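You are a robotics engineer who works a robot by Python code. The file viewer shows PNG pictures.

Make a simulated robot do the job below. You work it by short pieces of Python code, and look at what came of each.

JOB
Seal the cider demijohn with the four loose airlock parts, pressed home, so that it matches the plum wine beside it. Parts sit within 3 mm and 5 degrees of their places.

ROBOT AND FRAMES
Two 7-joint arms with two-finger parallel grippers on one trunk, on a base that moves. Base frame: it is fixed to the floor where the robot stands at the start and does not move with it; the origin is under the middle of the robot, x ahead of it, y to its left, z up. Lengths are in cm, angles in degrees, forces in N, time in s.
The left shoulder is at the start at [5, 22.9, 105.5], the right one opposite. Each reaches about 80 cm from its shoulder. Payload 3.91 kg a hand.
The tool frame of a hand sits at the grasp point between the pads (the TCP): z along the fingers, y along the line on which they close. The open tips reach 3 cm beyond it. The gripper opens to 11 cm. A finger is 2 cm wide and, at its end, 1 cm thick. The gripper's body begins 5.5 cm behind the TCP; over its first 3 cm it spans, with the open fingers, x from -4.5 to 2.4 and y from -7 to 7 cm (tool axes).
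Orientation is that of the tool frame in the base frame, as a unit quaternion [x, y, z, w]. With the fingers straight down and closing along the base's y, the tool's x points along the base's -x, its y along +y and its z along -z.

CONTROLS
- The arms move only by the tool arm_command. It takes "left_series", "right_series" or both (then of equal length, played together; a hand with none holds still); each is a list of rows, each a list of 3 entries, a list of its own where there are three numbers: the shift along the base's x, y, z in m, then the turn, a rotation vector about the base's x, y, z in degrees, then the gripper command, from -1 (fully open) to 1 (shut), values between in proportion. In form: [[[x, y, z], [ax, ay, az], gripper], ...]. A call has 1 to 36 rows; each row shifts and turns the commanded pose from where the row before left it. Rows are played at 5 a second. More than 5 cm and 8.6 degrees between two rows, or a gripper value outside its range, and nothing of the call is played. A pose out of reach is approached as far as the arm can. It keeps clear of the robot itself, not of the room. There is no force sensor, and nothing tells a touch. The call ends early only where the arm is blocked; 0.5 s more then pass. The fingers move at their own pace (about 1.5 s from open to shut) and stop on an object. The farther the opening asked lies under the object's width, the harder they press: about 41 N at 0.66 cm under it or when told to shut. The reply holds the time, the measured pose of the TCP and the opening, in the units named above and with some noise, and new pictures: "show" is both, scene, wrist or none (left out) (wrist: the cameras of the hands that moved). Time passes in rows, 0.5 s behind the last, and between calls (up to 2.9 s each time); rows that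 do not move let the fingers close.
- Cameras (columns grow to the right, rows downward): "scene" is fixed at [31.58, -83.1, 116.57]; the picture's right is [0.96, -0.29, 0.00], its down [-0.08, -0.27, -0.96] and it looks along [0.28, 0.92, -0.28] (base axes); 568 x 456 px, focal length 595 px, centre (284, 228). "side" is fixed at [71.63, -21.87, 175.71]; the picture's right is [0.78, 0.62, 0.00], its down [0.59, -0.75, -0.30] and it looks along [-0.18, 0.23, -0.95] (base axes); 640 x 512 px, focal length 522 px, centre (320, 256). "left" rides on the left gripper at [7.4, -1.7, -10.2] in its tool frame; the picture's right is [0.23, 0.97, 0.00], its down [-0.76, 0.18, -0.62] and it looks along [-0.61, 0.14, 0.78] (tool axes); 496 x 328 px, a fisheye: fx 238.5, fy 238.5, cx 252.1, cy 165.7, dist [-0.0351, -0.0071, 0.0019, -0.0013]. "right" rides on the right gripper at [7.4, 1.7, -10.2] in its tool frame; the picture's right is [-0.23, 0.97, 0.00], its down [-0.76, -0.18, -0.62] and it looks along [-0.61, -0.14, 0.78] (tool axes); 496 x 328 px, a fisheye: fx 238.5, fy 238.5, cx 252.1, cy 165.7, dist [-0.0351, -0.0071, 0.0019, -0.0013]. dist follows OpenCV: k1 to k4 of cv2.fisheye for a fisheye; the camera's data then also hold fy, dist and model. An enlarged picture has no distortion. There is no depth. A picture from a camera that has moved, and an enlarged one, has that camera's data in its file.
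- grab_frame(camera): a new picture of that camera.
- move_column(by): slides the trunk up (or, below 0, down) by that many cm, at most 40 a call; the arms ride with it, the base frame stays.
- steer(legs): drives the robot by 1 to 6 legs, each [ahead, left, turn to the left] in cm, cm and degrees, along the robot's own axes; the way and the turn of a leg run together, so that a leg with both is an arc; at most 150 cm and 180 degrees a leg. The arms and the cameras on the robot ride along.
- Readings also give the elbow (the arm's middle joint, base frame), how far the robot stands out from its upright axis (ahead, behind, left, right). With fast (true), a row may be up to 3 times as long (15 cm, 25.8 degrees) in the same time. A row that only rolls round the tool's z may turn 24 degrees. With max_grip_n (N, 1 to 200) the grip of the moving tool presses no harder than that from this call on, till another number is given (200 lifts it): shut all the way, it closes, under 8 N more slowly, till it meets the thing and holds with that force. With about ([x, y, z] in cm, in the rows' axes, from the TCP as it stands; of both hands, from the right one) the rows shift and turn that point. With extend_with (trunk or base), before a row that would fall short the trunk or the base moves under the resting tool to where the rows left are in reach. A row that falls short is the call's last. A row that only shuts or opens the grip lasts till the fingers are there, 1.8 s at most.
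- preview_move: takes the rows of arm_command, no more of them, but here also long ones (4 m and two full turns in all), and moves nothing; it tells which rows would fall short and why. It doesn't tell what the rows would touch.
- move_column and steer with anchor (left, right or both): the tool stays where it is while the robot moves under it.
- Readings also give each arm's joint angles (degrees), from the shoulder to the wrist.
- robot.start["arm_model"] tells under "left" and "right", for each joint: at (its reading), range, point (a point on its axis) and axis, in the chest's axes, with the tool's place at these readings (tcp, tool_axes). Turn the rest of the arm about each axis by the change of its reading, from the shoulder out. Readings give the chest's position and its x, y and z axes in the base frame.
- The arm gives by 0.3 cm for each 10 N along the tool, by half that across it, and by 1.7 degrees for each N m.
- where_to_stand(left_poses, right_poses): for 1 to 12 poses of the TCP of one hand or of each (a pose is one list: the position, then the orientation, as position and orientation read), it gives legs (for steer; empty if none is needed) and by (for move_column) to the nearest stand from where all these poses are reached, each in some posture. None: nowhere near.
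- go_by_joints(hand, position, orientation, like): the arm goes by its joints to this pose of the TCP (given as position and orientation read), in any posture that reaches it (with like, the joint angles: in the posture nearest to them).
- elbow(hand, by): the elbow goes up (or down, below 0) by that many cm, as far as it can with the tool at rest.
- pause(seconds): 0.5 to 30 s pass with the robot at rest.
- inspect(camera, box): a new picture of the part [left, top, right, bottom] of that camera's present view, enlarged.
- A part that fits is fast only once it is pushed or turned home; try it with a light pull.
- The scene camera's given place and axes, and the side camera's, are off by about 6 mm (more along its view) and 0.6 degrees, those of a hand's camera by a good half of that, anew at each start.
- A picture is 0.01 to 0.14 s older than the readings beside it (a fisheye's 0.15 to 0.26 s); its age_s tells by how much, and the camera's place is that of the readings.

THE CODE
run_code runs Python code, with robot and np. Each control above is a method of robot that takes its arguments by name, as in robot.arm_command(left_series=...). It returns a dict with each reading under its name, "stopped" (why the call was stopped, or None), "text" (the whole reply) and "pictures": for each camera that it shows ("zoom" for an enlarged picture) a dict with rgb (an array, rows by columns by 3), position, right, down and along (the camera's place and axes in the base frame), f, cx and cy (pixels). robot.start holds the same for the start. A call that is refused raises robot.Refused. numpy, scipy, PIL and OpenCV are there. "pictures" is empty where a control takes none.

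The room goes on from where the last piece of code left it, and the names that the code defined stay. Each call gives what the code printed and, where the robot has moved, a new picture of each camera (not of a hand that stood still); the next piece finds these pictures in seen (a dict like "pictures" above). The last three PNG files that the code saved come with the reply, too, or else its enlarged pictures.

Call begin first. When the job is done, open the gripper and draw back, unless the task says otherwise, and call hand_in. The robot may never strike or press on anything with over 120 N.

Request:
begin()

```text
The code runs in /workdir/runs/start0.
clock: 0.0
left_position: [37.55, 18.11, 108.53]
left_orientation: [-0.002, 1.0, 0.0, 0.0]
left_opening: 11.0
left_joint angles: [109.4, 43.5, -71.5, 106.7, -65.2, 115.2, -108.7]
left_elbow: [26.97, 42.95, 114.06]
right_position: [33.31, -11.49, 114.69]
right_orientation: [0.0, 1.0, 0.001, 0.0]
right_opening: 10.99
right_joint angles: [120.7, 31.9, -71.8, 101.6, -54.1, 115.2, -97.6]
right_elbow: [28.08, -37.81, 119.7]
trunk travel left (down, up): [-27.5, 22.8]
robot x, y, heading: [-0.1, -0.0, 0.1]
stands out: [42.1, 29.5, 49.6, 44.3]
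chest position: [0.11, 0.03, 105.53]
chest axes: [[1.0, 0.0, 0.0], [0.0, 1.0, 0.0], [0.0, 0.0, 1.0]]
at 0 s; pictures: scene, right, left, side
```

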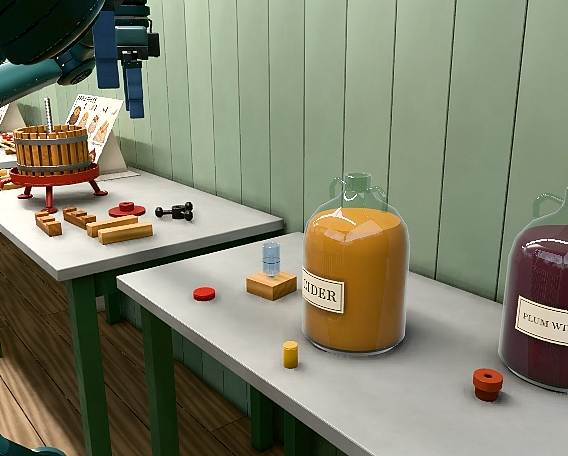

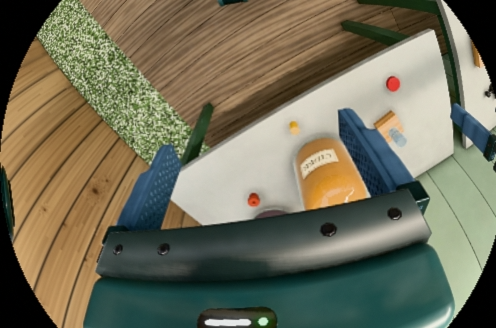

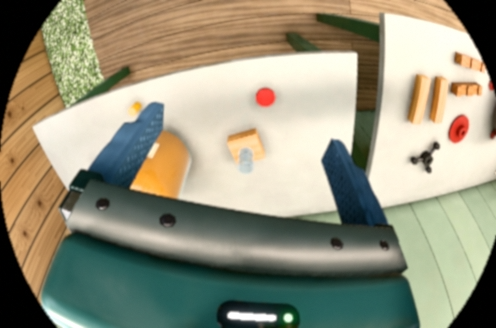

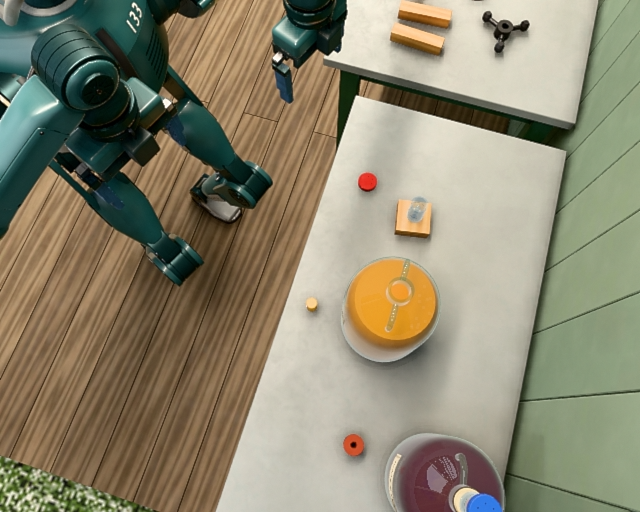

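```python
from PIL import Image
import cv2
print(robot.start.keys())
print(robot.start['arm_model'])
for k,p in robot.start['pictures'].items():
    print(k,{a:b for a,b in p.items() if a!='rgb'})
def save(p,n):
    Image.fromarray(p['rgb']).save(n)
r=robot.inspect(camera='scene',box=[180,220,320,380]); save(r['pictures']['zoom'],'a.png');print({a:b for a,b in r['pictures']['zoom'].items() if a!='rgb'}, r['pictures']['zoom']['rgb'].shape)
r=robot.inspect(camera='scene',box=[420,130,568,420]); save(r['pictures']['zoom'],'b.png')
r=robot.inspect(camera='side',box=[330,400,520,512]); save(r['pictures']['zoom'],'c.png')
```

```text
dict_keys(['stopped', 'text', 'clock', 'left_position', 'left_orientation', 'left_opening', 'left_joint angles', 'left_elbow', 'right_position', 'right_orientation', 'right_opening', 'right_joint angles', 'right_elbow', 'trunk travel left (down, up)', 'robot x, y, heading', 'stands out', 'chest position', 'chest axes', 'pictures', 'arm_model'])
{'left': {'at': [109.45, 43.46, -71.46, 106.73, -65.15, 115.16, -108.65], 'range': [[-66.0, 170.0], [-23.0, 147.0], [-147.0, 147.0], [2.0, 144.0], [-164.0, 164.0], [-115.0, 115.0], [-172.0, 172.0]], 'point': [[5.0, 16.46, 0.0], [5.0, 22.9, 0.0], [11.37, 29.3, 2.25], [27.24, 42.85, 8.53], [31.63, 35.54, 13.37], [37.56, 18.06, 22.05], [37.56, 18.06, 16.55]], 'axis': [[0.0, -1.0, 0.0], [-0.3329, 0.0, 0.943], [-0.6844, -0.6879, -0.2417], [0.5219, -0.2308, -0.8212], [-0.2906, 0.857, -0.4255], [0.9471, 0.3211, -0.0001], [0.0, 0.0004, 1.0]], 'slides': [False, False, False, False, False, False, False], 'tcp': [37.56, 18.05, 3.05], 'tool_axes': [[-1.0, -0.0013, 0.0], [-0.0013, 1.0, -0.0004], [0.0, -0.0004, -1.0]]}, 'right': {'at': [120.69, 31.91, -71.8, 101.57, -54.06, 115.16, -97.57], 'range': [[-66.0, 170.0], [-23.0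, 147.0], [-147.0, 147.0], [2.0, 144.0], [-164.0, 164.0], [-115.0, 115.0], [-172.0, 172.0]], 'point': [[5.0, -16.46, 0.0], [5.0, -22.9, 0.0], [11.79, -27.82, 4.03], [28.17, -37.67, 14.48], [30.87, -29.78, 19.64], [33.33, -11.5, 28.36], [33.32, -11.49, 22.86]], 'axis': [[0.0, -1.0, 0.0], [0.5104, 0.0, -0.8599], [0.73, -0.5285, 0.4333], [-0.6268, -0.2652, 0.7326], [0.1204, 0.8961, 0.4273], [-0.9912, 0.1326, 0.0012], [-0.0008, 0.0025, -1.0]], 'slides': [False, False, False, False, False, False, False], 'tcp': [33.31, -11.46, 9.36], 'tool_axes': [[-1.0, 0.0009, 0.0008], [0.0009, 1.0, 0.0025], [-0.0008, 0.0025, -1.0]]}}
scene {'position': array([ 31.58, -83.1 , 116.57]), 'right': array([ 0.957 , -0.2901,  0.    ]), 'down': array([-0.0817, -0.2695, -0.9595]), 'along': array([ 0.2783,  0.9183, -0.2817]), 'f': 595.1, 'cx': 284.0, 'cy': 228.0, 'age_s': 0.012}
right {'position': array([ 26.05,  -9.84, 125.09]), 'right': array([0.2288, 0.9734, 0.0031]), 'down': array([ 0.7626, -0.1812,  0.621 ]), 'along': array([ 0.6051, -0.1397, -0.7837]), 'f': 238.5, 'cx': 252.1, 'cy': 165.7, 'fy': 238.5, 'dist': array([-0.0351, -0.0071,  0.0019, -0.0013]), 'model': 'fisheye', 'age_s': 0.182}
left {'position': array([ 30.2 ,  16.3 , 118.72]), 'right': array([-2.293e-01,  9.733e-01,  3.000e-04]), 'down': array([0.7614, 0.1791, 0.6232]), 'along': array([ 0.6064,  0.1431, -0.7821]), 'f': 238.5, 'cx': 252.1, 'cy': 165.7, 'fy': 238.5, 'dist': array([-0.0351, -0.0071,  0.0019, -0.0013]), 'model': 'fisheye', 'age_s': 0.219}
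side {'position': array([ 71.63, -21.87, 175.71]), 'right': array([0.783, 0.622, 0.   ]), 'down': array([ 0.594 , -0.7478, -0.2967]), 'along': array([-0.1845,  0.2323, -0.955 ]), 'f': 521.6, 'cx': 320.0, 'cy': 256.0, 'age_s': 0.027}
{'position': array([ 31.58, -83.1 , 116.57]), 'right': array([ 0.957 , -0.2901,  0.    ]), 'down': array([-0.0817, -0.2695, -0.9595]), 'along': array([ 0.2783,  0.9183, -0.2817]), 'f': 1696.2, 'cx': 380.9, 'cy': 22.8, 'age_s': 0.012} (456, 568, 3)
at 0 s; pictures: a.png, b.png, c.png
```

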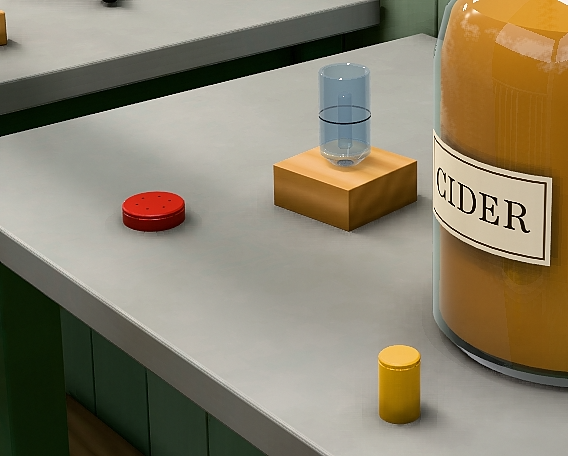

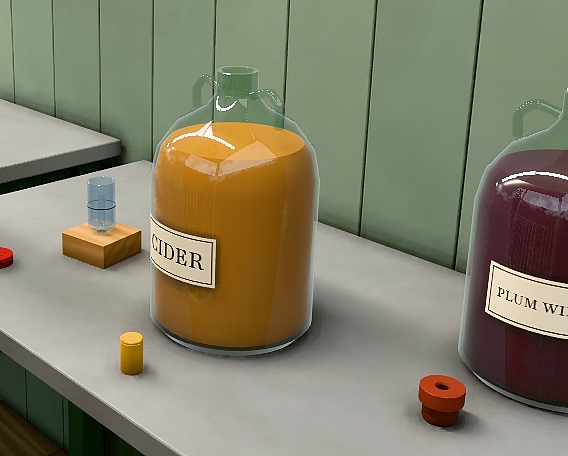

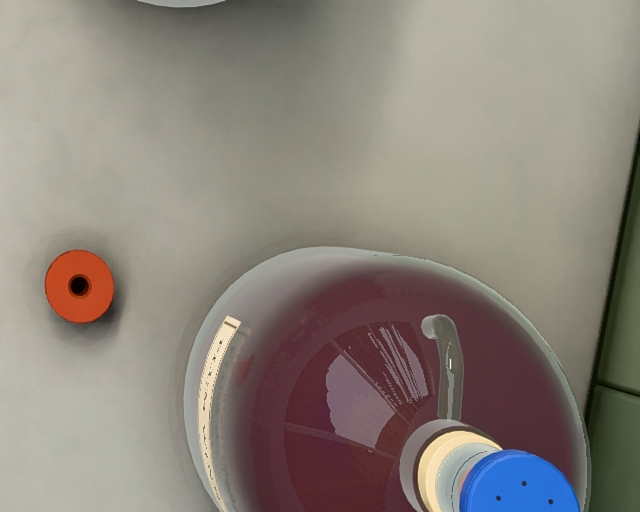

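```python
from scipy.spatial.transform import Rotation as R
def ray(p,u,v):
    if p.get('model')=='fisheye':
        K=np.array([[p['f'],0,p['cx']],[0,p['fy'],p['cy']],[0,0,1.]])
        x,y=(u-p['cx'])/p['f'],(v-p['cy'])/p['fy']
        td=np.hypot(x,y); t=td; k=p['dist']
        for _ in range(20):
            t=td/(1+k[0]*t**2+k[1]*t**4+k[2]*t**6+k[3]*t**8)
        d=np.array([x/td*np.sin(t),y/td*np.sin(t),np.cos(t)])
    else:
        d=np.array([(u-p['cx'])/p['f'],(v-p['cy'])/p['f'],1.])
    D=d[0]*np.array(p['right'])+d[1]*np.array(p['down'])+d[2]*np.array(p['along'])
    return np.array(p['position'],float),D/np.linalg.norm(D)
def proj(p,X):
    X=np.atleast_2d(X)-np.array(p['position'])
    x,y,z=X@np.array(p['right']),X@np.array(p['down']),X@np.array(p['along'])
    if p.get('model')=='fisheye':
        r=np.hypot(x,y); t=np.arctan2(r,z);k=p['dist']
        td=t*(1+k[0]*t**2+k[1]*t**4+k[2]*t**6+k[3]*t**8)
        return np.stack([p['cx']+p['f']*td*x/r,p['cy']+p['fy']*td*y/r],-1).squeeze()
    return np.stack([p['cx']+p['f']*x/z,p['cy']+p['f']*y/z],-1).squeeze()
def tri(rays):
    A=np.zeros((3,3));b=np.zeros(3)
    for o,d in rays:
        M=np.eye(3)-np.outer(d,d);A+=M;b+=M@o
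    X=np.linalg.solve(A,b)
    return X,[round(float(np.linalg.norm(np.cross(X-o,d))),2) for o,d in rays]
def onz(r,z):
    o,d=r;return o+d*(z-o[2])/d[2]
np.set_printoptions(precision=2,suppress=True)
S=robot.start['pictures']
for n,a,b in [('cap',(204,291.5),(367.5,181)),('yellow',(290.5,345),(311,302.5)),('bung',(488,375),(353.5,445)),('neck',(357,175),(400,290.5)),('vessel',(271,245),(417.5,204)),('corner',(117,276),(356,96.5))]:
    print(n,tri([ray(S['scene'],*a),ray(S['side'],*b)]))
r=robot.inspect(camera='scene',box=[310,160,410,240]); save(r['pictures']['zoom'],'a.png')
r=robot.inspect(camera='scene',box=[225,230,320,306]); save(r['pictures']['zoom'],'b.png')
r=robot.inspect(camera='side',box=[345,160,455,248]); save(r['pictures']['zoom'],'c.png')
```

```text
cap (array([48.41, 23.39, 72.22]), [0.7, 0.7])
yellow (array([56.36, -5.73, 74.24]), [0.3, 0.3])
bung (array([ 79.37, -21.75,  74.27]), [0.01, 0.01])
neck (array([69.21,  0.43, 98.38]), [0.47, 0.47])
vessel (array([61.21, 21.62, 81.09]), [0.5, 0.5])
corner (array([32.84, 39.51, 71.1 ]), [0.97, 0.97])
at 0 s; pictures: a.png, b.png, c.png
```

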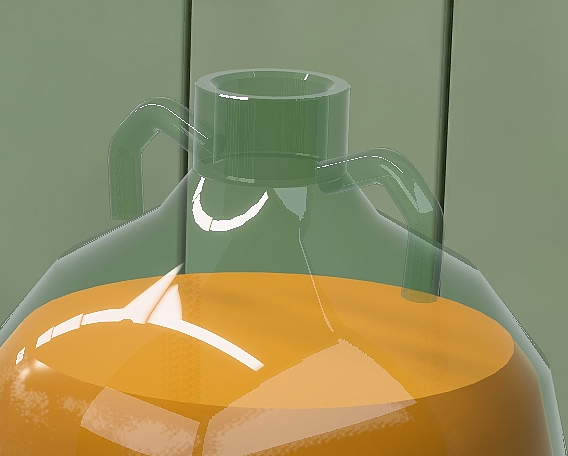

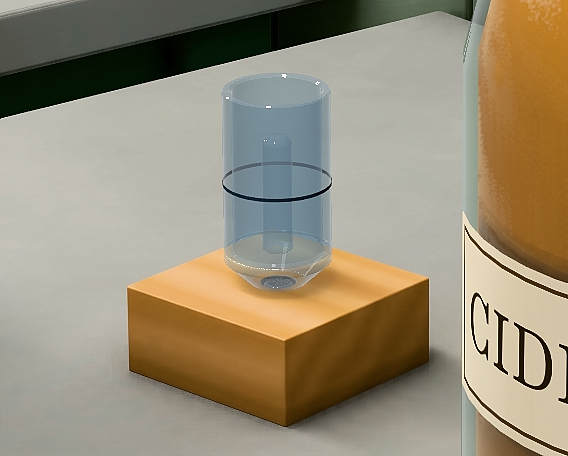

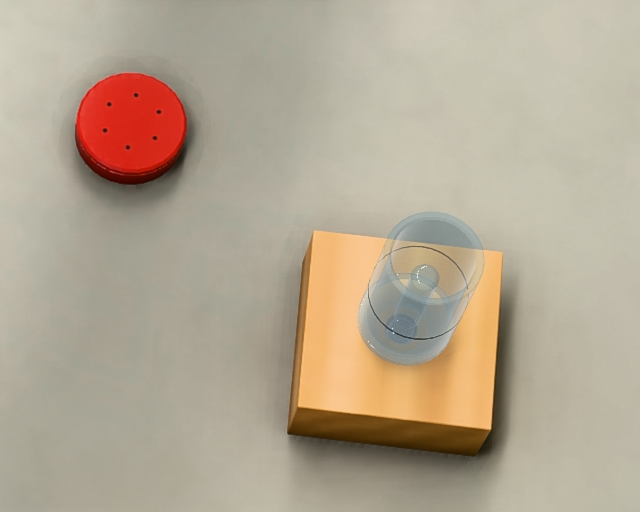

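```python
for uv in [(356,96.5),(217,511),(566,151),(506,480)]:
    print(onz(ray(S['side'],*uv),70.7))
for uv in [(117,276),(345,455),(300,232)]:
    print(onz(ray(S['scene'],*uv),70.7))
print('feet',[onz(ray(S['side'],*uv),z) for uv,z in [((240,220),2),((270,180),30),((200,265),30)]])
print('plum cap',[onz(ray(S['side'],485,511),z) for z in (104,106,108)])
def qdown(yaw,tilt=0):
    # fingers down, yaw about z; tilt>0 leans the fingers forward (away from the robot)
    return R.from_euler('z',yaw,degrees=True)*R.from_euler('y',-tilt,degrees=True)*R.from_quat([0,1,0,0])
q=qdown(39).as_quat().tolist()
print(robot.where_to_stand(right_poses=[[[79.4,-21.8,75],q],[[69.2,0.4,118],q],[[56.4,-5.7,75],q]],left_poses=[[[61.2,21.6,80],q],[[69.2,0.4,118],q],[[48.4,23.4,74],q]])['text'])
```

```text
[33.71 39.35 70.7 ]
[ 66.98 -46.32  70.7 ]
[79.28 57.44 70.7 ]
[105.57  -8.97  70.7 ]
[31.98 41.82 70.7 ]
[ 56.03 -27.45  70.7 ]
[79.89 61.55 70.7 ]
feet [array([ 7.39, 13.17,  2.  ]), array([16.32, 23.14, 30.  ]), array([ 17.85, -10.29,  30.  ])]
plum cap [array([ 94.68, -17.73, 104.  ]), array([ 94.04, -17.85, 106.  ]), array([ 93.39, -17.96, 108.  ])]
Traceback (most recent call last):
  File "code3", line 12, in <module>
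    print(robot.where_to_stand(right_poses=[[[79.4,-21.8,75],q],[[69.2,0.4,118],q],[[56.4,-5.7,75],q]],left_poses=[[[61.2,21.6,80],q],[[69.2,0.4,118],q],[[48.4,23.4,74],q]])['text'])
          ~~~~~~~~~~~~~~~~~~~~^^^^^^^^^^^^^^^^^^^^^^^^^^^^^^^^^^^^^^^^^^^^^^^^^^^^^^^^^^^^^^^^^^^^^^^^^^^^^^^^^^^^^^^^^^^^^^^^^^^^^^^^^^^^^^^^^^^^^^^^^^^^^^^^^^^^^^^^^^^^^^^
Refused: a pose must be a list of 7 entries
at 0 s; pictures: none, as the robot has not moved
```

```python
q=qdown(21).as_quat().tolist()
r=robot.where_to_stand(right_poses=[[79.4,-21.8,75]+q,[69.2,0.4,118]+q,[56.4,-5.7,75]+q],left_poses=[[61.2,21.6,80]+q,[69.2,0.4,118]+q,[48.4,23.4,74]+q]);print(r)
r=robot.where_to_stand(right_poses=[[79.4,-21.8,75]+q,[69.2,0.4,112]+q,[56.4,-5.7,75]+q]);print(r)
```

```text
{'stopped': None, 'text': 'legs: [[30.0, -15.0, 0.0], [0.0, 0.0, 15.0]]\nby: 10.0', 'legs': [[30.0, -15.0, 0.0], [0.0, 0.0, 15.0]], 'by': 10.0, 'pictures': {}}
{'stopped': None, 'text': 'legs: [[22.5, 0.0, 0.0], [0.0, 0.0, 15.0]]\nby: 0.0', 'legs': [[22.5, 0.0, 0.0], [0.0, 0.0, 15.0]], 'by': 0.0, 'pictures': {}}
at 0 s; pictures: scene, side
```

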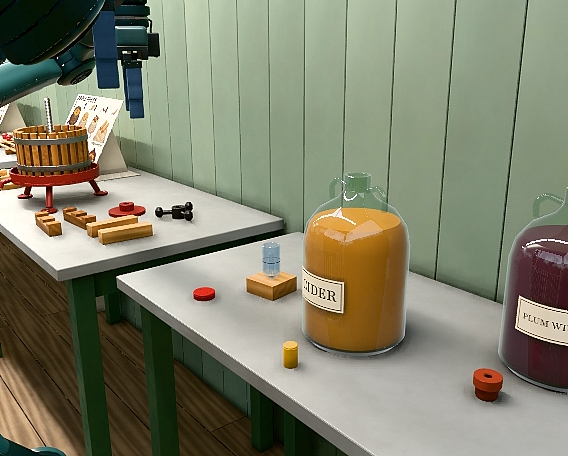

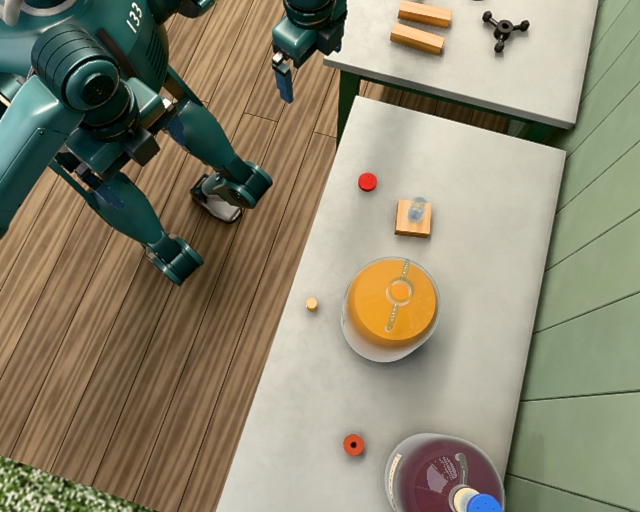

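```python
def zoom(cam,u,v,z=6):
    W,H={'scene':(568,456),'side':(640,512),'left':(496,328),'right':(496,328)}[cam]
    w,h=W/z/2,H/z/2
    u=min(max(u,w),W-w);v=min(max(v,h),H-h)
    return robot.inspect(camera=cam,box=[int(round(u-w)),int(round(v-h)),int(round(u+w)),int(round(v+h))])['pictures']['zoom']
REF={}
for n,a,b in [('cap',(204,291.5),(367.5,181)),('yellow',(290.5,352),(311,302.5)),('bung',(488,382),(353.5,445)),('neck',(357,180),(400,290.5)),('vessel',(271,268),(417.5,210))]:
    REF[n]=(zoom('scene',*a),zoom('side',*b))
def show(r):
    print({k:v for k,v in r.items() if k not in('text','pictures')})
show(robot.move_column(by=10))
r=robot.steer(legs=[[24,-16,0],[0,0,21]]);show(r)
Image.fromarray(np.hstack([REF['bung'][0]['rgb'],REF['yellow'][0]['rgb']])).save('a.png')
Image.fromarray(np.hstack([REF['bung'][1]['rgb'],REF['neck'][1]['rgb']])).save('b.png')
```

```text
{'stopped': None, 'clock': 1.8, 'left_position': [37.64, 18.06, 118.48], 'left_orientation': [-0.002, 1.0, 0.0, 0.0], 'left_opening': 11.0, 'left_joint angles': [109.4, 43.5, -71.6, 106.8, -65.2, 115.0, -108.7], 'left_elbow': [27.28, 42.99, 124.08], 'right_position': [33.46, -11.46, 124.71], 'right_orientation': [0.001, 1.0, 0.002, 0.0], 'right_opening': 10.99, 'right_joint angles': [120.7, 32.0, -71.9, 101.7, -54.0, 115.1, -97.6], 'right_elbow': [28.38, -37.75, 129.81], 'trunk travel left (down, up)': [-37.5, 12.8], 'robot x, y, heading': [-0.1, -0.0, 0.1], 'stands out': [42.1, 29.5, 49.7, 44.3], 'chest position': [-0.01, 0.02, 115.5], 'chest axes': [[1.0, 0.0, -0.0002], [0.0, 1.0, 0.0], [0.0002, 0.0, 1.0]]}
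{'stopped': None, 'clock': 5.2, 'left_position': [52.63, 14.19, 118.49], 'left_orientation': [-0.183, 0.983, 0.0, 0.0], 'left_opening': 11.0, 'left_joint angles': [109.5, 43.5, -71.5, 106.7, -65.1, 115.1, -108.7], 'left_elbow': [34.03, 33.62, 123.87], 'right_position': [59.3, -15.03, 124.89], 'right_orientation': [-0.18, 0.984, 0.001, 0.0], 'right_opening': 10.99, 'right_joint angles': [120.8, 31.9, -71.9, 101.6, -54.0, 115.1, -97.6], 'right_elbow': [63.38, -41.37, 130.06], 'trunk travel left (down, up)': [-37.5, 12.8], 'robot x, y, heading': [23.65, -16.26, 21.1], 'stands out': [42.1, 29.5, 49.7, 44.3], 'chest position': [24.11, -16.19, 115.59], 'chest axes': [[0.9343, 0.3565, -0.0001], [-0.3565, 0.9343, -0.0002], [0.0, 0.0002, 1.0]]}
at 5 s; pictures: scene, right, left, side, a.png, b.png
```

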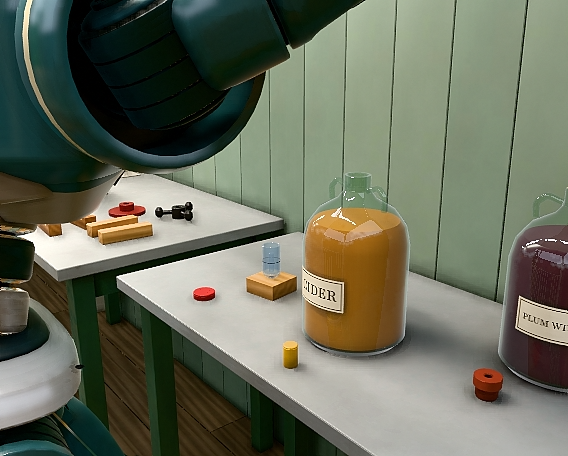

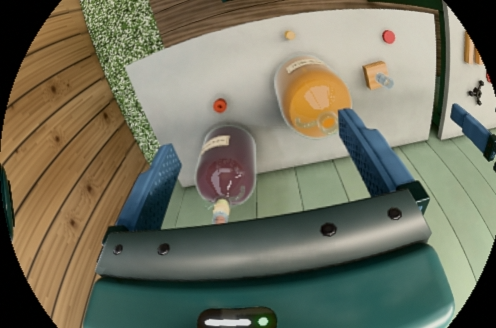

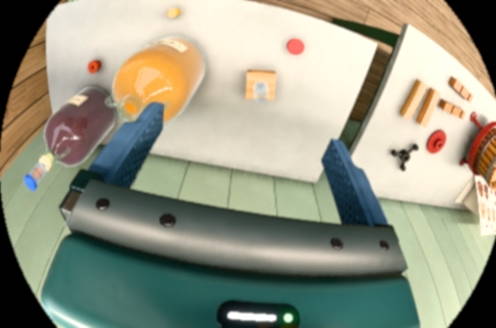

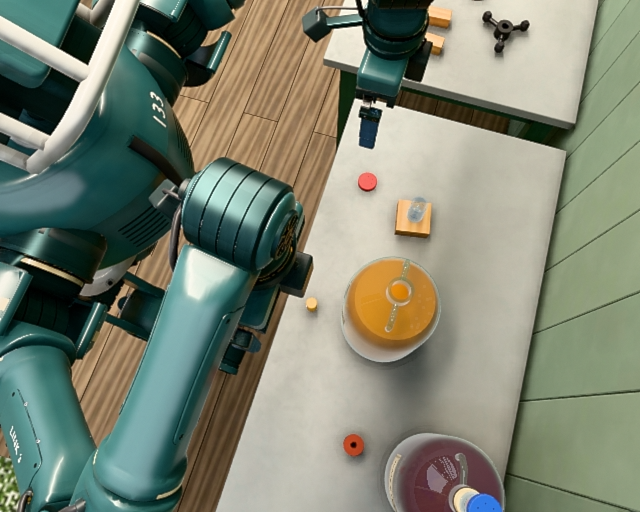

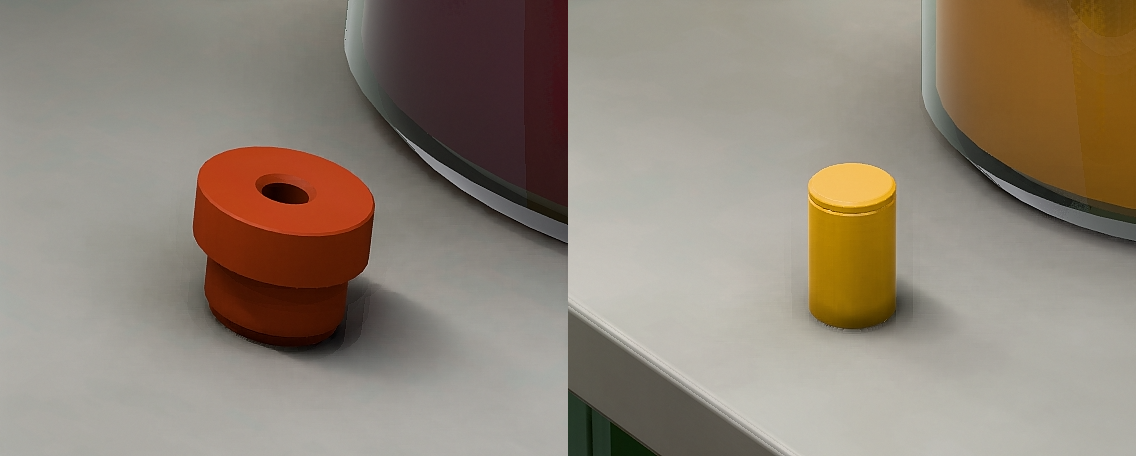

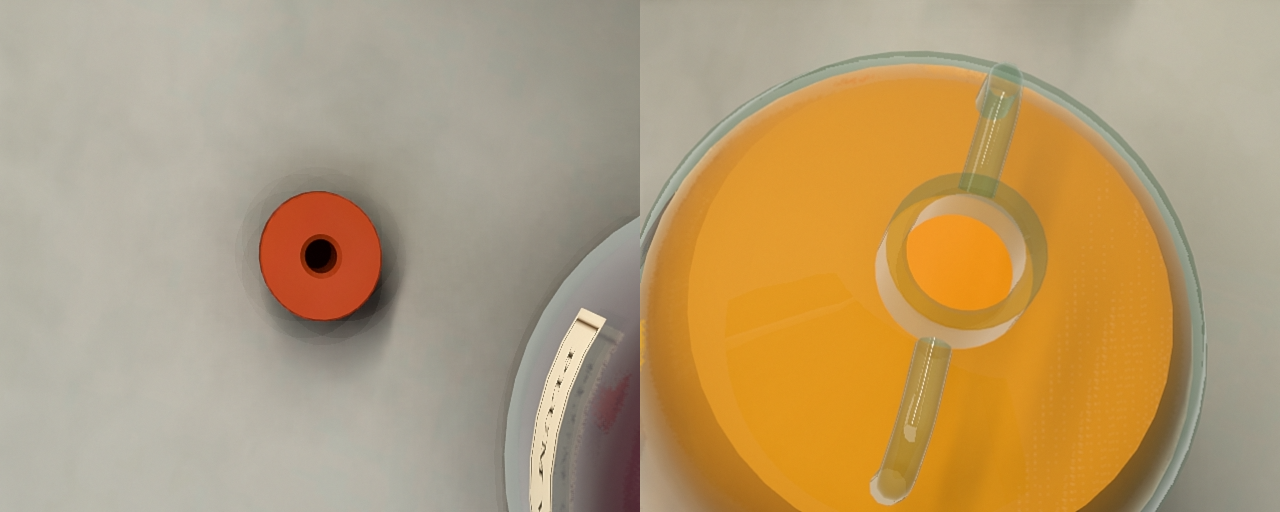

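```python
a=zoom('left',40,170,5);b=zoom('right',220,205,6)
Image.fromarray(np.hstack([a['rgb'],b['rgb']])).save('a.png')
print(a['rgb'].shape,{k:v for k,v in a.items() if k!='rgb'})
print({k:v for k,v in b.items() if k!='rgb'})
```

```text
(496, 496, 3) {'position': array([ 46.32,   9.77, 128.69]), 'right': array([-0.56,  0.83, -0.  ]), 'down': array([0.65, 0.44, 0.62]), 'along': array([ 0.52,  0.35, -0.78]), 'f': 115.7, 'cx': 247.8, 'cy': 247.8, 'age_s': 0.226}
{'position': array([ 51.85, -16.04, 135.05]), 'right': array([-0.13,  0.99,  0.  ]), 'down': array([0.78, 0.1 , 0.62]), 'along': array([ 0.62,  0.09, -0.78]), 'f': 1354.9, 'cx': 443.5, 'cy': 11.2, 'age_s': 0.189}
at 5 s; pictures: a.png
```

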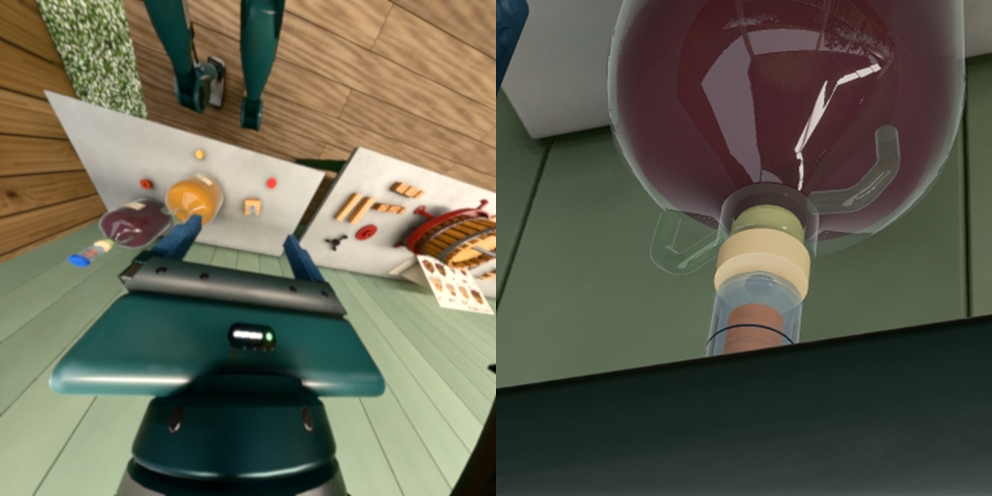

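```python
G={'left':-1,'right':-1}
ST={}
def upd(r):
    for k,v in r.items():
        if k not in('text','pictures'): ST[k]=v
    return r
upd(r)
def pose(h): return np.array(ST[h+'_position'],float),R.from_quat(ST[h+'_orientation'])
def rows_to(h,p=None,rot=None,g=None,step=3.0,astep=7.0,n=None,start=None):
    p0,r0=pose(h) if start is None else start
    d=np.zeros(3) if p is None else np.array(p,float)-p0
    rv=np.zeros(3) if rot is None else (rot*r0.inv()).as_rotvec(degrees=True)
    if n is None: n=int(max(1,np.ceil(np.linalg.norm(d)/step),np.ceil(np.linalg.norm(rv)/astep)))
    g=G[h] if g is None else g
    return [[(d/n/100).tolist(),(rv/n).tolist(),float(g)] for _ in range(n)]
def play(h,rows,**kw):
    for i in range(0,len(rows),36):
        r=upd(robot.arm_command(**{h+'_series':rows[i:i+36]},**kw))
        G[h]=rows[min(i+35,len(rows)-1)][2]
        if r['stopped']: print('STOPPED',r['stopped']); print(r['text']); break
    return r
def rep(h):
    p,ro=pose(h)
    print(h,'p',p,'z',ro.as_matrix()[:,2].round(3).tolist(),'y',ro.as_matrix()[:,1].round(3).tolist(),'open',ST[h+'_opening'],'j',ST[h+'_joint angles'],'t',ST['clock'])
def go(h,p=None,rot=None,g=None,step=3.0,astep=7.0,n=None,quiet=False,**kw):
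    r=play(h,rows_to(h,p,rot,g,step,astep,n),**kw)
    if not quiet: rep(h)
    return r
def prev(h,p,rot,**kw):
    print(robot.preview_move(**{h+'_series':rows_to(h,p,rot,step=4.9,astep=8.5)})['text'])
def look(h,X,z=6):
    f=robot.grab_frame(camera=h)['pictures'][h]
    u,v=proj(f,X); return zoom(h,u,v,z)
prev('right',[72,-22,106],qdown(15,35))
```

```text
every row is in reach
at 5 s; pictures: scene, side
```

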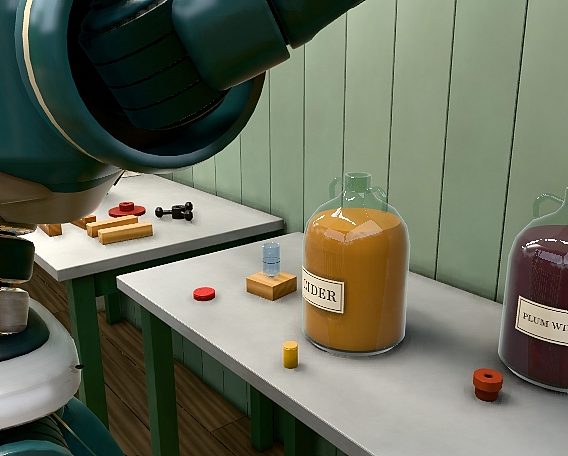

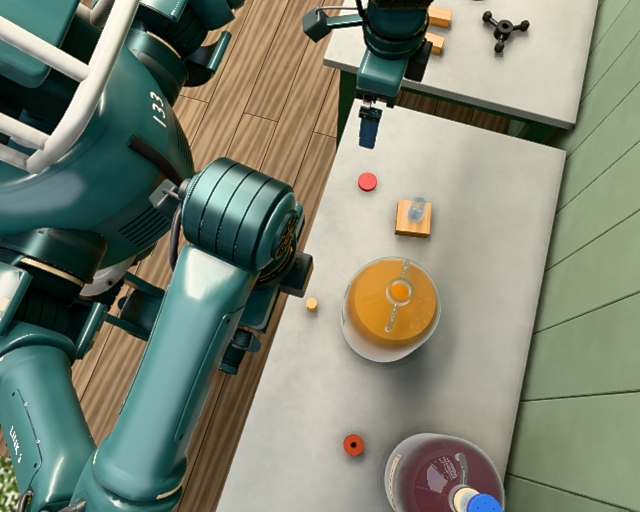

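```python
go('right',[78,-21,108],qdown(15,55))
a=look('right',[93.5,-17.9,102],4);save(a,'a.png');REF['plum1']=a
```

```text
right p [ 77.9  -21.   107.85] z [0.79, 0.214, -0.575] y [-0.262, 0.965, 0.0] open 10.99 j [106.9, 62.2, -101.2, 132.4, -136.2, 76.3, -96.7] t 7.5
at 7 s; pictures: scene, right, side, a.png
```

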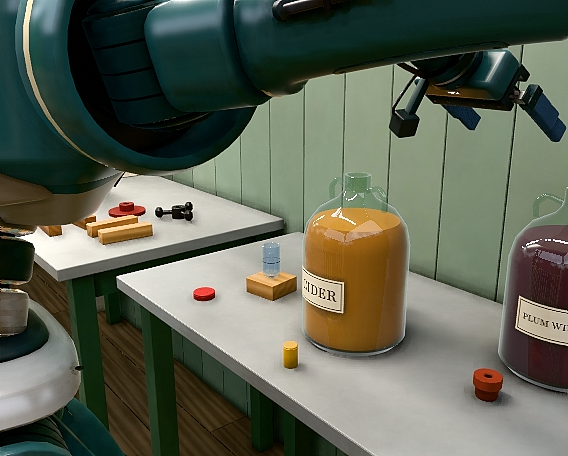

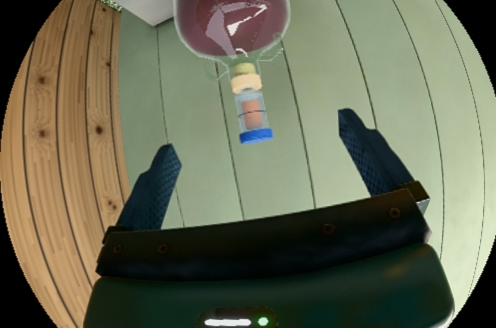

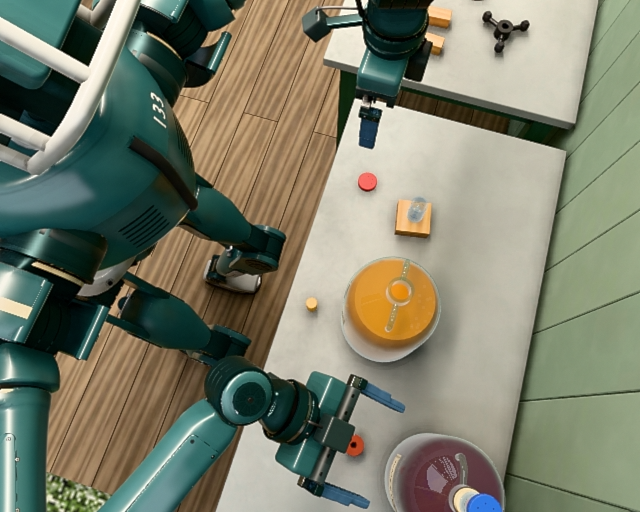

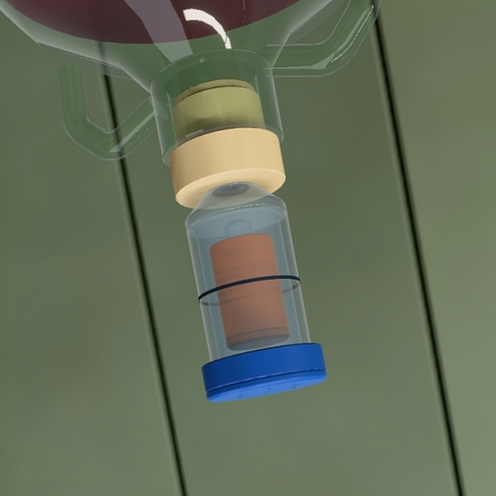

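```python
def level(p,X,half=6,N=700):
    # re-project to an upright virtual camera looking at X horizontally-rectified
    o=np.array(p['position']);d=np.array(X)-o;dh=d.copy();dh[2]=0;D=np.linalg.norm(dh);a=dh/D
    rt=np.cross(a,[0,0,1.]);
    s=np.linspace(-half,half,N)
    P=np.array(X)+s[None,:,None]*rt+(-s)[:,None,None]*np.array([0,0,1.])
    uv=proj(p,P.reshape(-1,3)).reshape(N,N,2).astype(np.float32)-0.5
    im=cv2.remap(p['rgb'],uv[...,0],uv[...,1],cv2.INTER_CUBIC)
    for z in np.arange(np.ceil(X[2]-half),X[2]+half):
        v=int(round((X[2]+half-z)/(2*half)*(N-1)))
        cv2.line(im,(0,v),(25,v),(255,255,255),1);cv2.putText(im,'%d'%z,(28,v+4),0,0.4,(255,255,255),1)
    for k in range(-int(half),int(half)+1):
        u=int(round((k+half)/(2*half)*(N-1)));cv2.line(im,(u,N-15),(u,N),(255,255,255),1)
    return im
go('right',[84,-21,102.5],qdown(18,55))
a=look('right',[93.5,-17.9,102],2.8);REF['plum2']=a
Image.fromarray(level(a,[93.5,-17.9,102],7,840)).save('a.png')
```

```text
right p [ 84.17 -21.02 102.66] z [0.78, 0.25, -0.574] y [-0.307, 0.952, -0.001] open 10.99 j [99.2, 61.4, -104.3, 119.9, -143.5, 62.1, -101.1] t 8.5
at 8 s; pictures: scene, right, side, a.png
```

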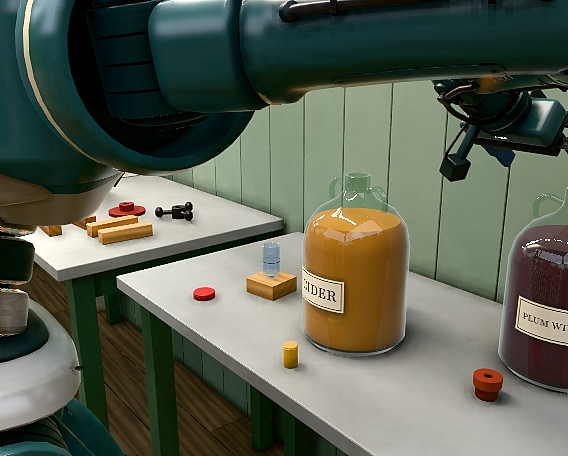

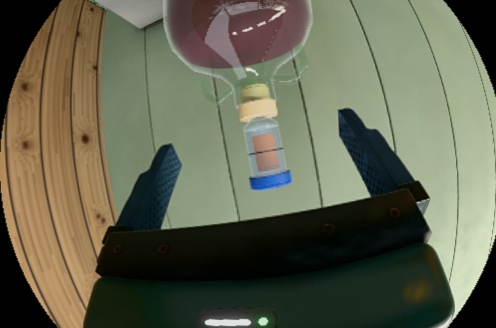

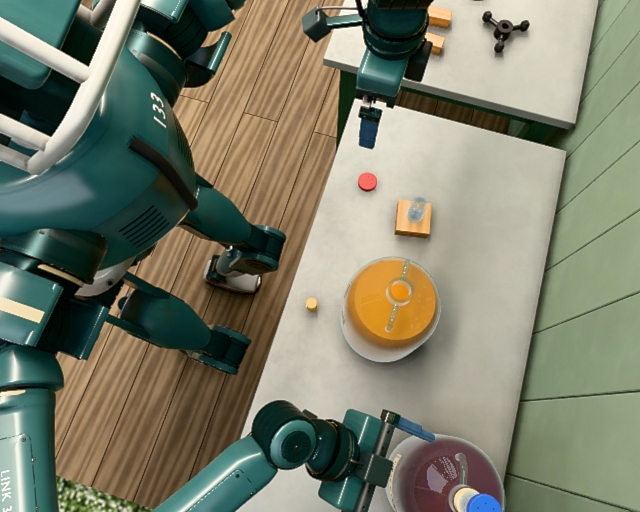

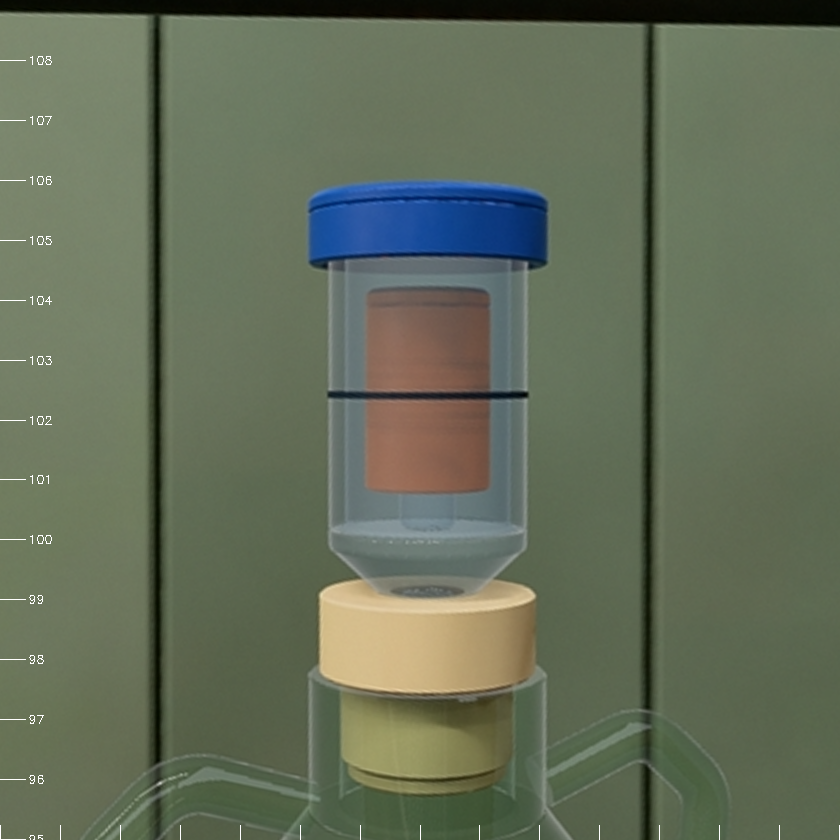

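```python
OBJ={'bung':np.array([79.4,-21.8,72.8]),'yellow':np.array([56.4,-5.7,72.5]),'cap':np.array([48.4,23.4,71.5]),'neck':np.array([69.2,0.4,97.8]),'vessel':np.array([61.2,21.6,78])}
OBS=[]
def snap(h,names,z=6):
    upd(robot.pause(seconds=0.6))
    f=robot.grab_frame(camera=h)['pictures'][h]
    out=[]
    for n in names:
        u,v=proj(f,OBJ[n])
        if not(60<u<436 and 10<v<215): print(n,'out',u,v);continue
        p=zoom(h,u,v,z);OBS.append((h,n,p));out.append(p['rgb'])
    return out
def sheet(ims,name,cols=4,s=330):
    ims=[cv2.resize(i,(s,int(s*i.shape[0]/i.shape[1])),interpolation=cv2.INTER_AREA) for i in ims]
    H=max(i.shape[0] for i in ims);rows=(len(ims)+cols-1)//cols
    o=np.zeros((rows*H,cols*s,3),np.uint8)
    for k,i in enumerate(ims): o[k//cols*H:k//cols*H+i.shape[0],k%cols*s:k%cols*s+s]=i
    Image.fromarray(o).save(name)
ims=[]
go('right',[72,-24,104],qdown(18,30))
go('right',[70,-24,90],qdown(15,0));ims+=snap('right',['bung','yellow'])
go('right',[70,-23,90],qdown(-25,0));ims+=snap('right',['bung','yellow'])
go('right',[68,-25,90],qdown(65,0));ims+=snap('right',['bung','yellow'])
go('right',[70,-24,110],qdown(65,10));ims+=snap('right',['bung','yellow','neck'])
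sheet(ims,'a.png')
```

```text
right p [ 72.01 -24.03 103.94] z [0.475, 0.152, -0.867] y [-0.312, 0.95, -0.004] open 10.99 j [107.0, 66.6, -98.7, 133.3, -108.7, 80.3, -108.7] t 10.0
right p [ 69.82 -23.87  89.96] z [0.001, 0.004, -1.0] y [-0.256, 0.967, 0.004] open 10.99 j [90.2, 56.8, -105.0, 115.8, -96.5, 76.3, -114.2] t 11.5
yellow out 400.65372486239926 -6.895770973827439
right p [ 70.08 -23.05  90.18] z [0.001, -0.006, -1.0] y [0.42, 0.908, -0.005] open 10.99 j [88.2, 54.8, -102.3, 114.4, -96.8, 78.2, -73.8] t 13.6
yellow out 298.39372284901225 -87.49535835985051
right p [ 68.01 -25.06  89.89] z [0.0, 0.0, -1.0] y [-0.906, 0.424, 0.0] open 10.99 j [91.1, 59.3, -106.4, 120.3, -97.4, 76.5, -162.3] t 17.1
right p [ 70.07 -23.85 109.99] z [0.074, 0.154, -0.985] y [-0.908, 0.419, -0.003] open 10.99 j [110.7, 61.5, -88.9, 116.6, -74.6, 93.1, -167.5] t 19.6
at 20 s; pictures: scene, right, side, a.png
```

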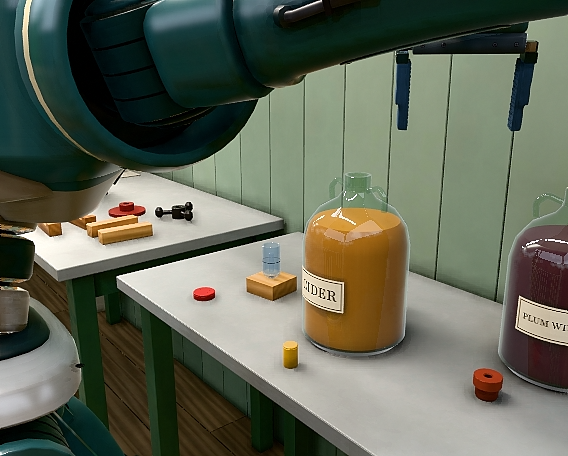

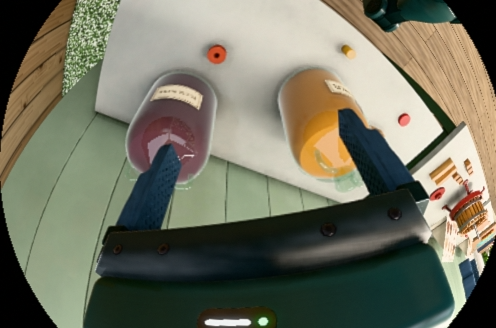

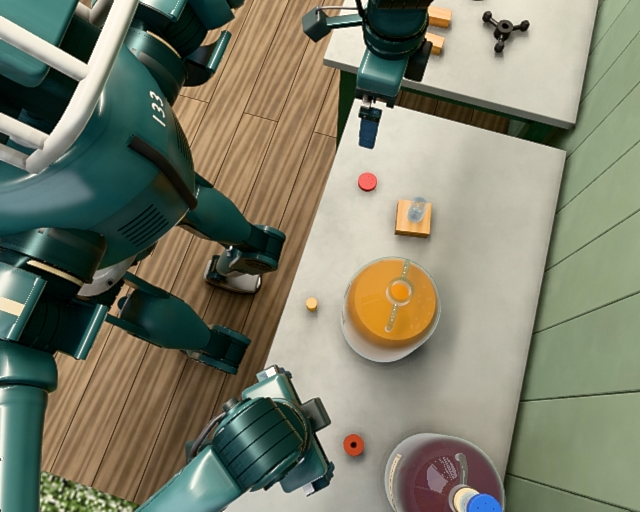

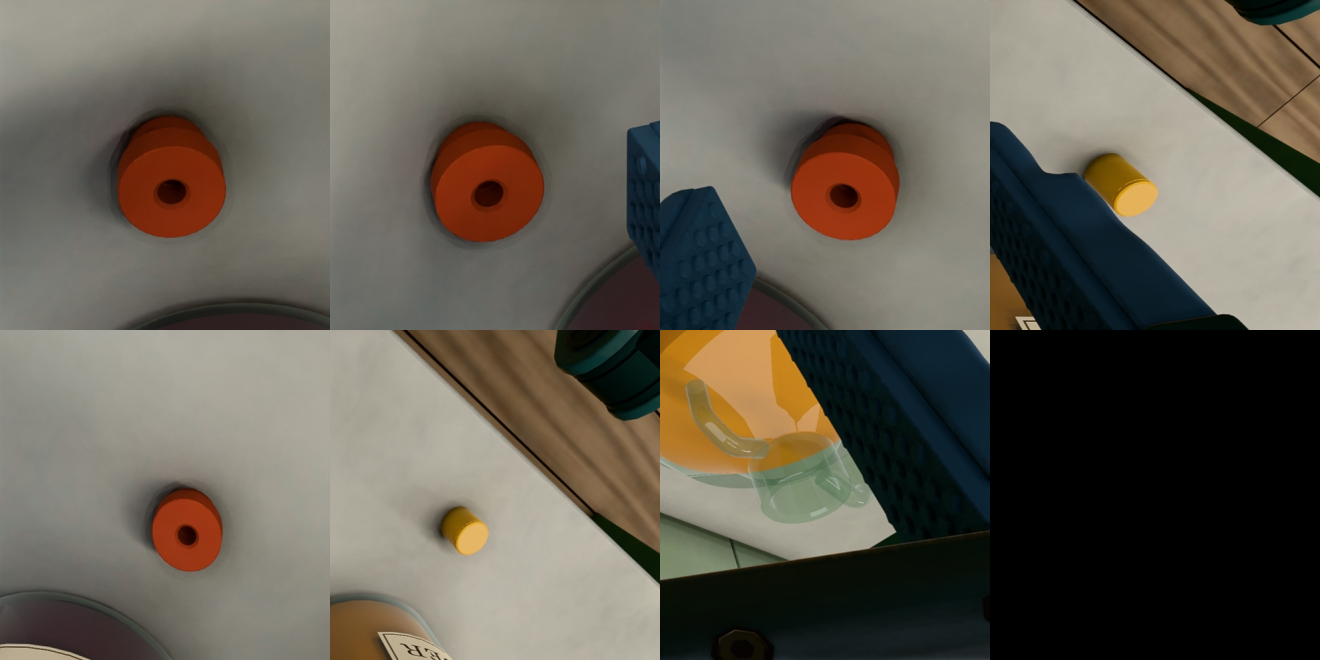

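```python
FING=[]
def fing(h,cam='scene',z=3):
    p,ro=pose(h);u,v=proj(S[cam],p+ro.apply([0,0,1]));pic=zoom(cam,u,v,z);FING.append((h,cam,p,ro,ST[h+'_opening'],pic));return pic
save(fing('right'),'b.png')
ims=[]
go('right',[62,-6,108],qdown(45,10));ims+=snap('right',['yellow','neck'])
go('right',[63,-1,106],qdown(-15,10));ims+=snap('right',['yellow','neck','bung'])
go('right',[63,-4,106],qdown(20,30));ims+=snap('right',['yellow','neck'])
save(fing('right'),'c.png')
go('right',[50,-16,106],qdown(20,0))
go('right',[51,-15,88],qdown(50,0));ims+=snap('right',['yellow','cap'])
sheet(ims,'a.png')
```

```text
right p [ 61.93  -5.89 107.97] z [0.117, 0.119, -0.986] y [-0.705, 0.709, 0.002] open 10.99 j [112.4, 26.6, -93.2, 111.9, -77.2, 84.2, -118.8] t 22.0
yellow out 260.930708886723 -6.863534464543619
right p [ 63.01  -1.18 105.92] z [0.166, -0.05, -0.985] y [0.257, 0.966, -0.005] open 10.99 j [114.5, 11.4, -100.8, 97.2, -75.3, 86.9, -61.4] t 24.8
yellow out 202.35778760216016 0.8916098824650192
right p [ 62.93  -3.95 106.  ] z [0.476, 0.175, -0.862] y [-0.347, 0.938, -0.001] open 10.99 j [118.9, 19.7, -103.4, 120.2, -98.3, 79.1, -77.9] t 26.9
yellow out 220.30094276635398 -74.32992953862728
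right p [ 50.05 -15.98 105.88] z [-0.003, 0.004, -1.0] y [-0.344, 0.939, 0.004] open 10.99 j [119.2, 34.2, -93.4, 138.5, -64.1, 80.9, -77.8] t 29.2
right p [ 51.12 -15.11  88.11] z [0.003, -0.007, -1.0] y [-0.764, 0.645, -0.007] open 10.99 j [97.4, 27.0, -116.6, 136.2, -102.4, 69.5, -99.0] t 30.9
at 31 s; pictures: scene, right, side, b.png, c.png, a.png
```

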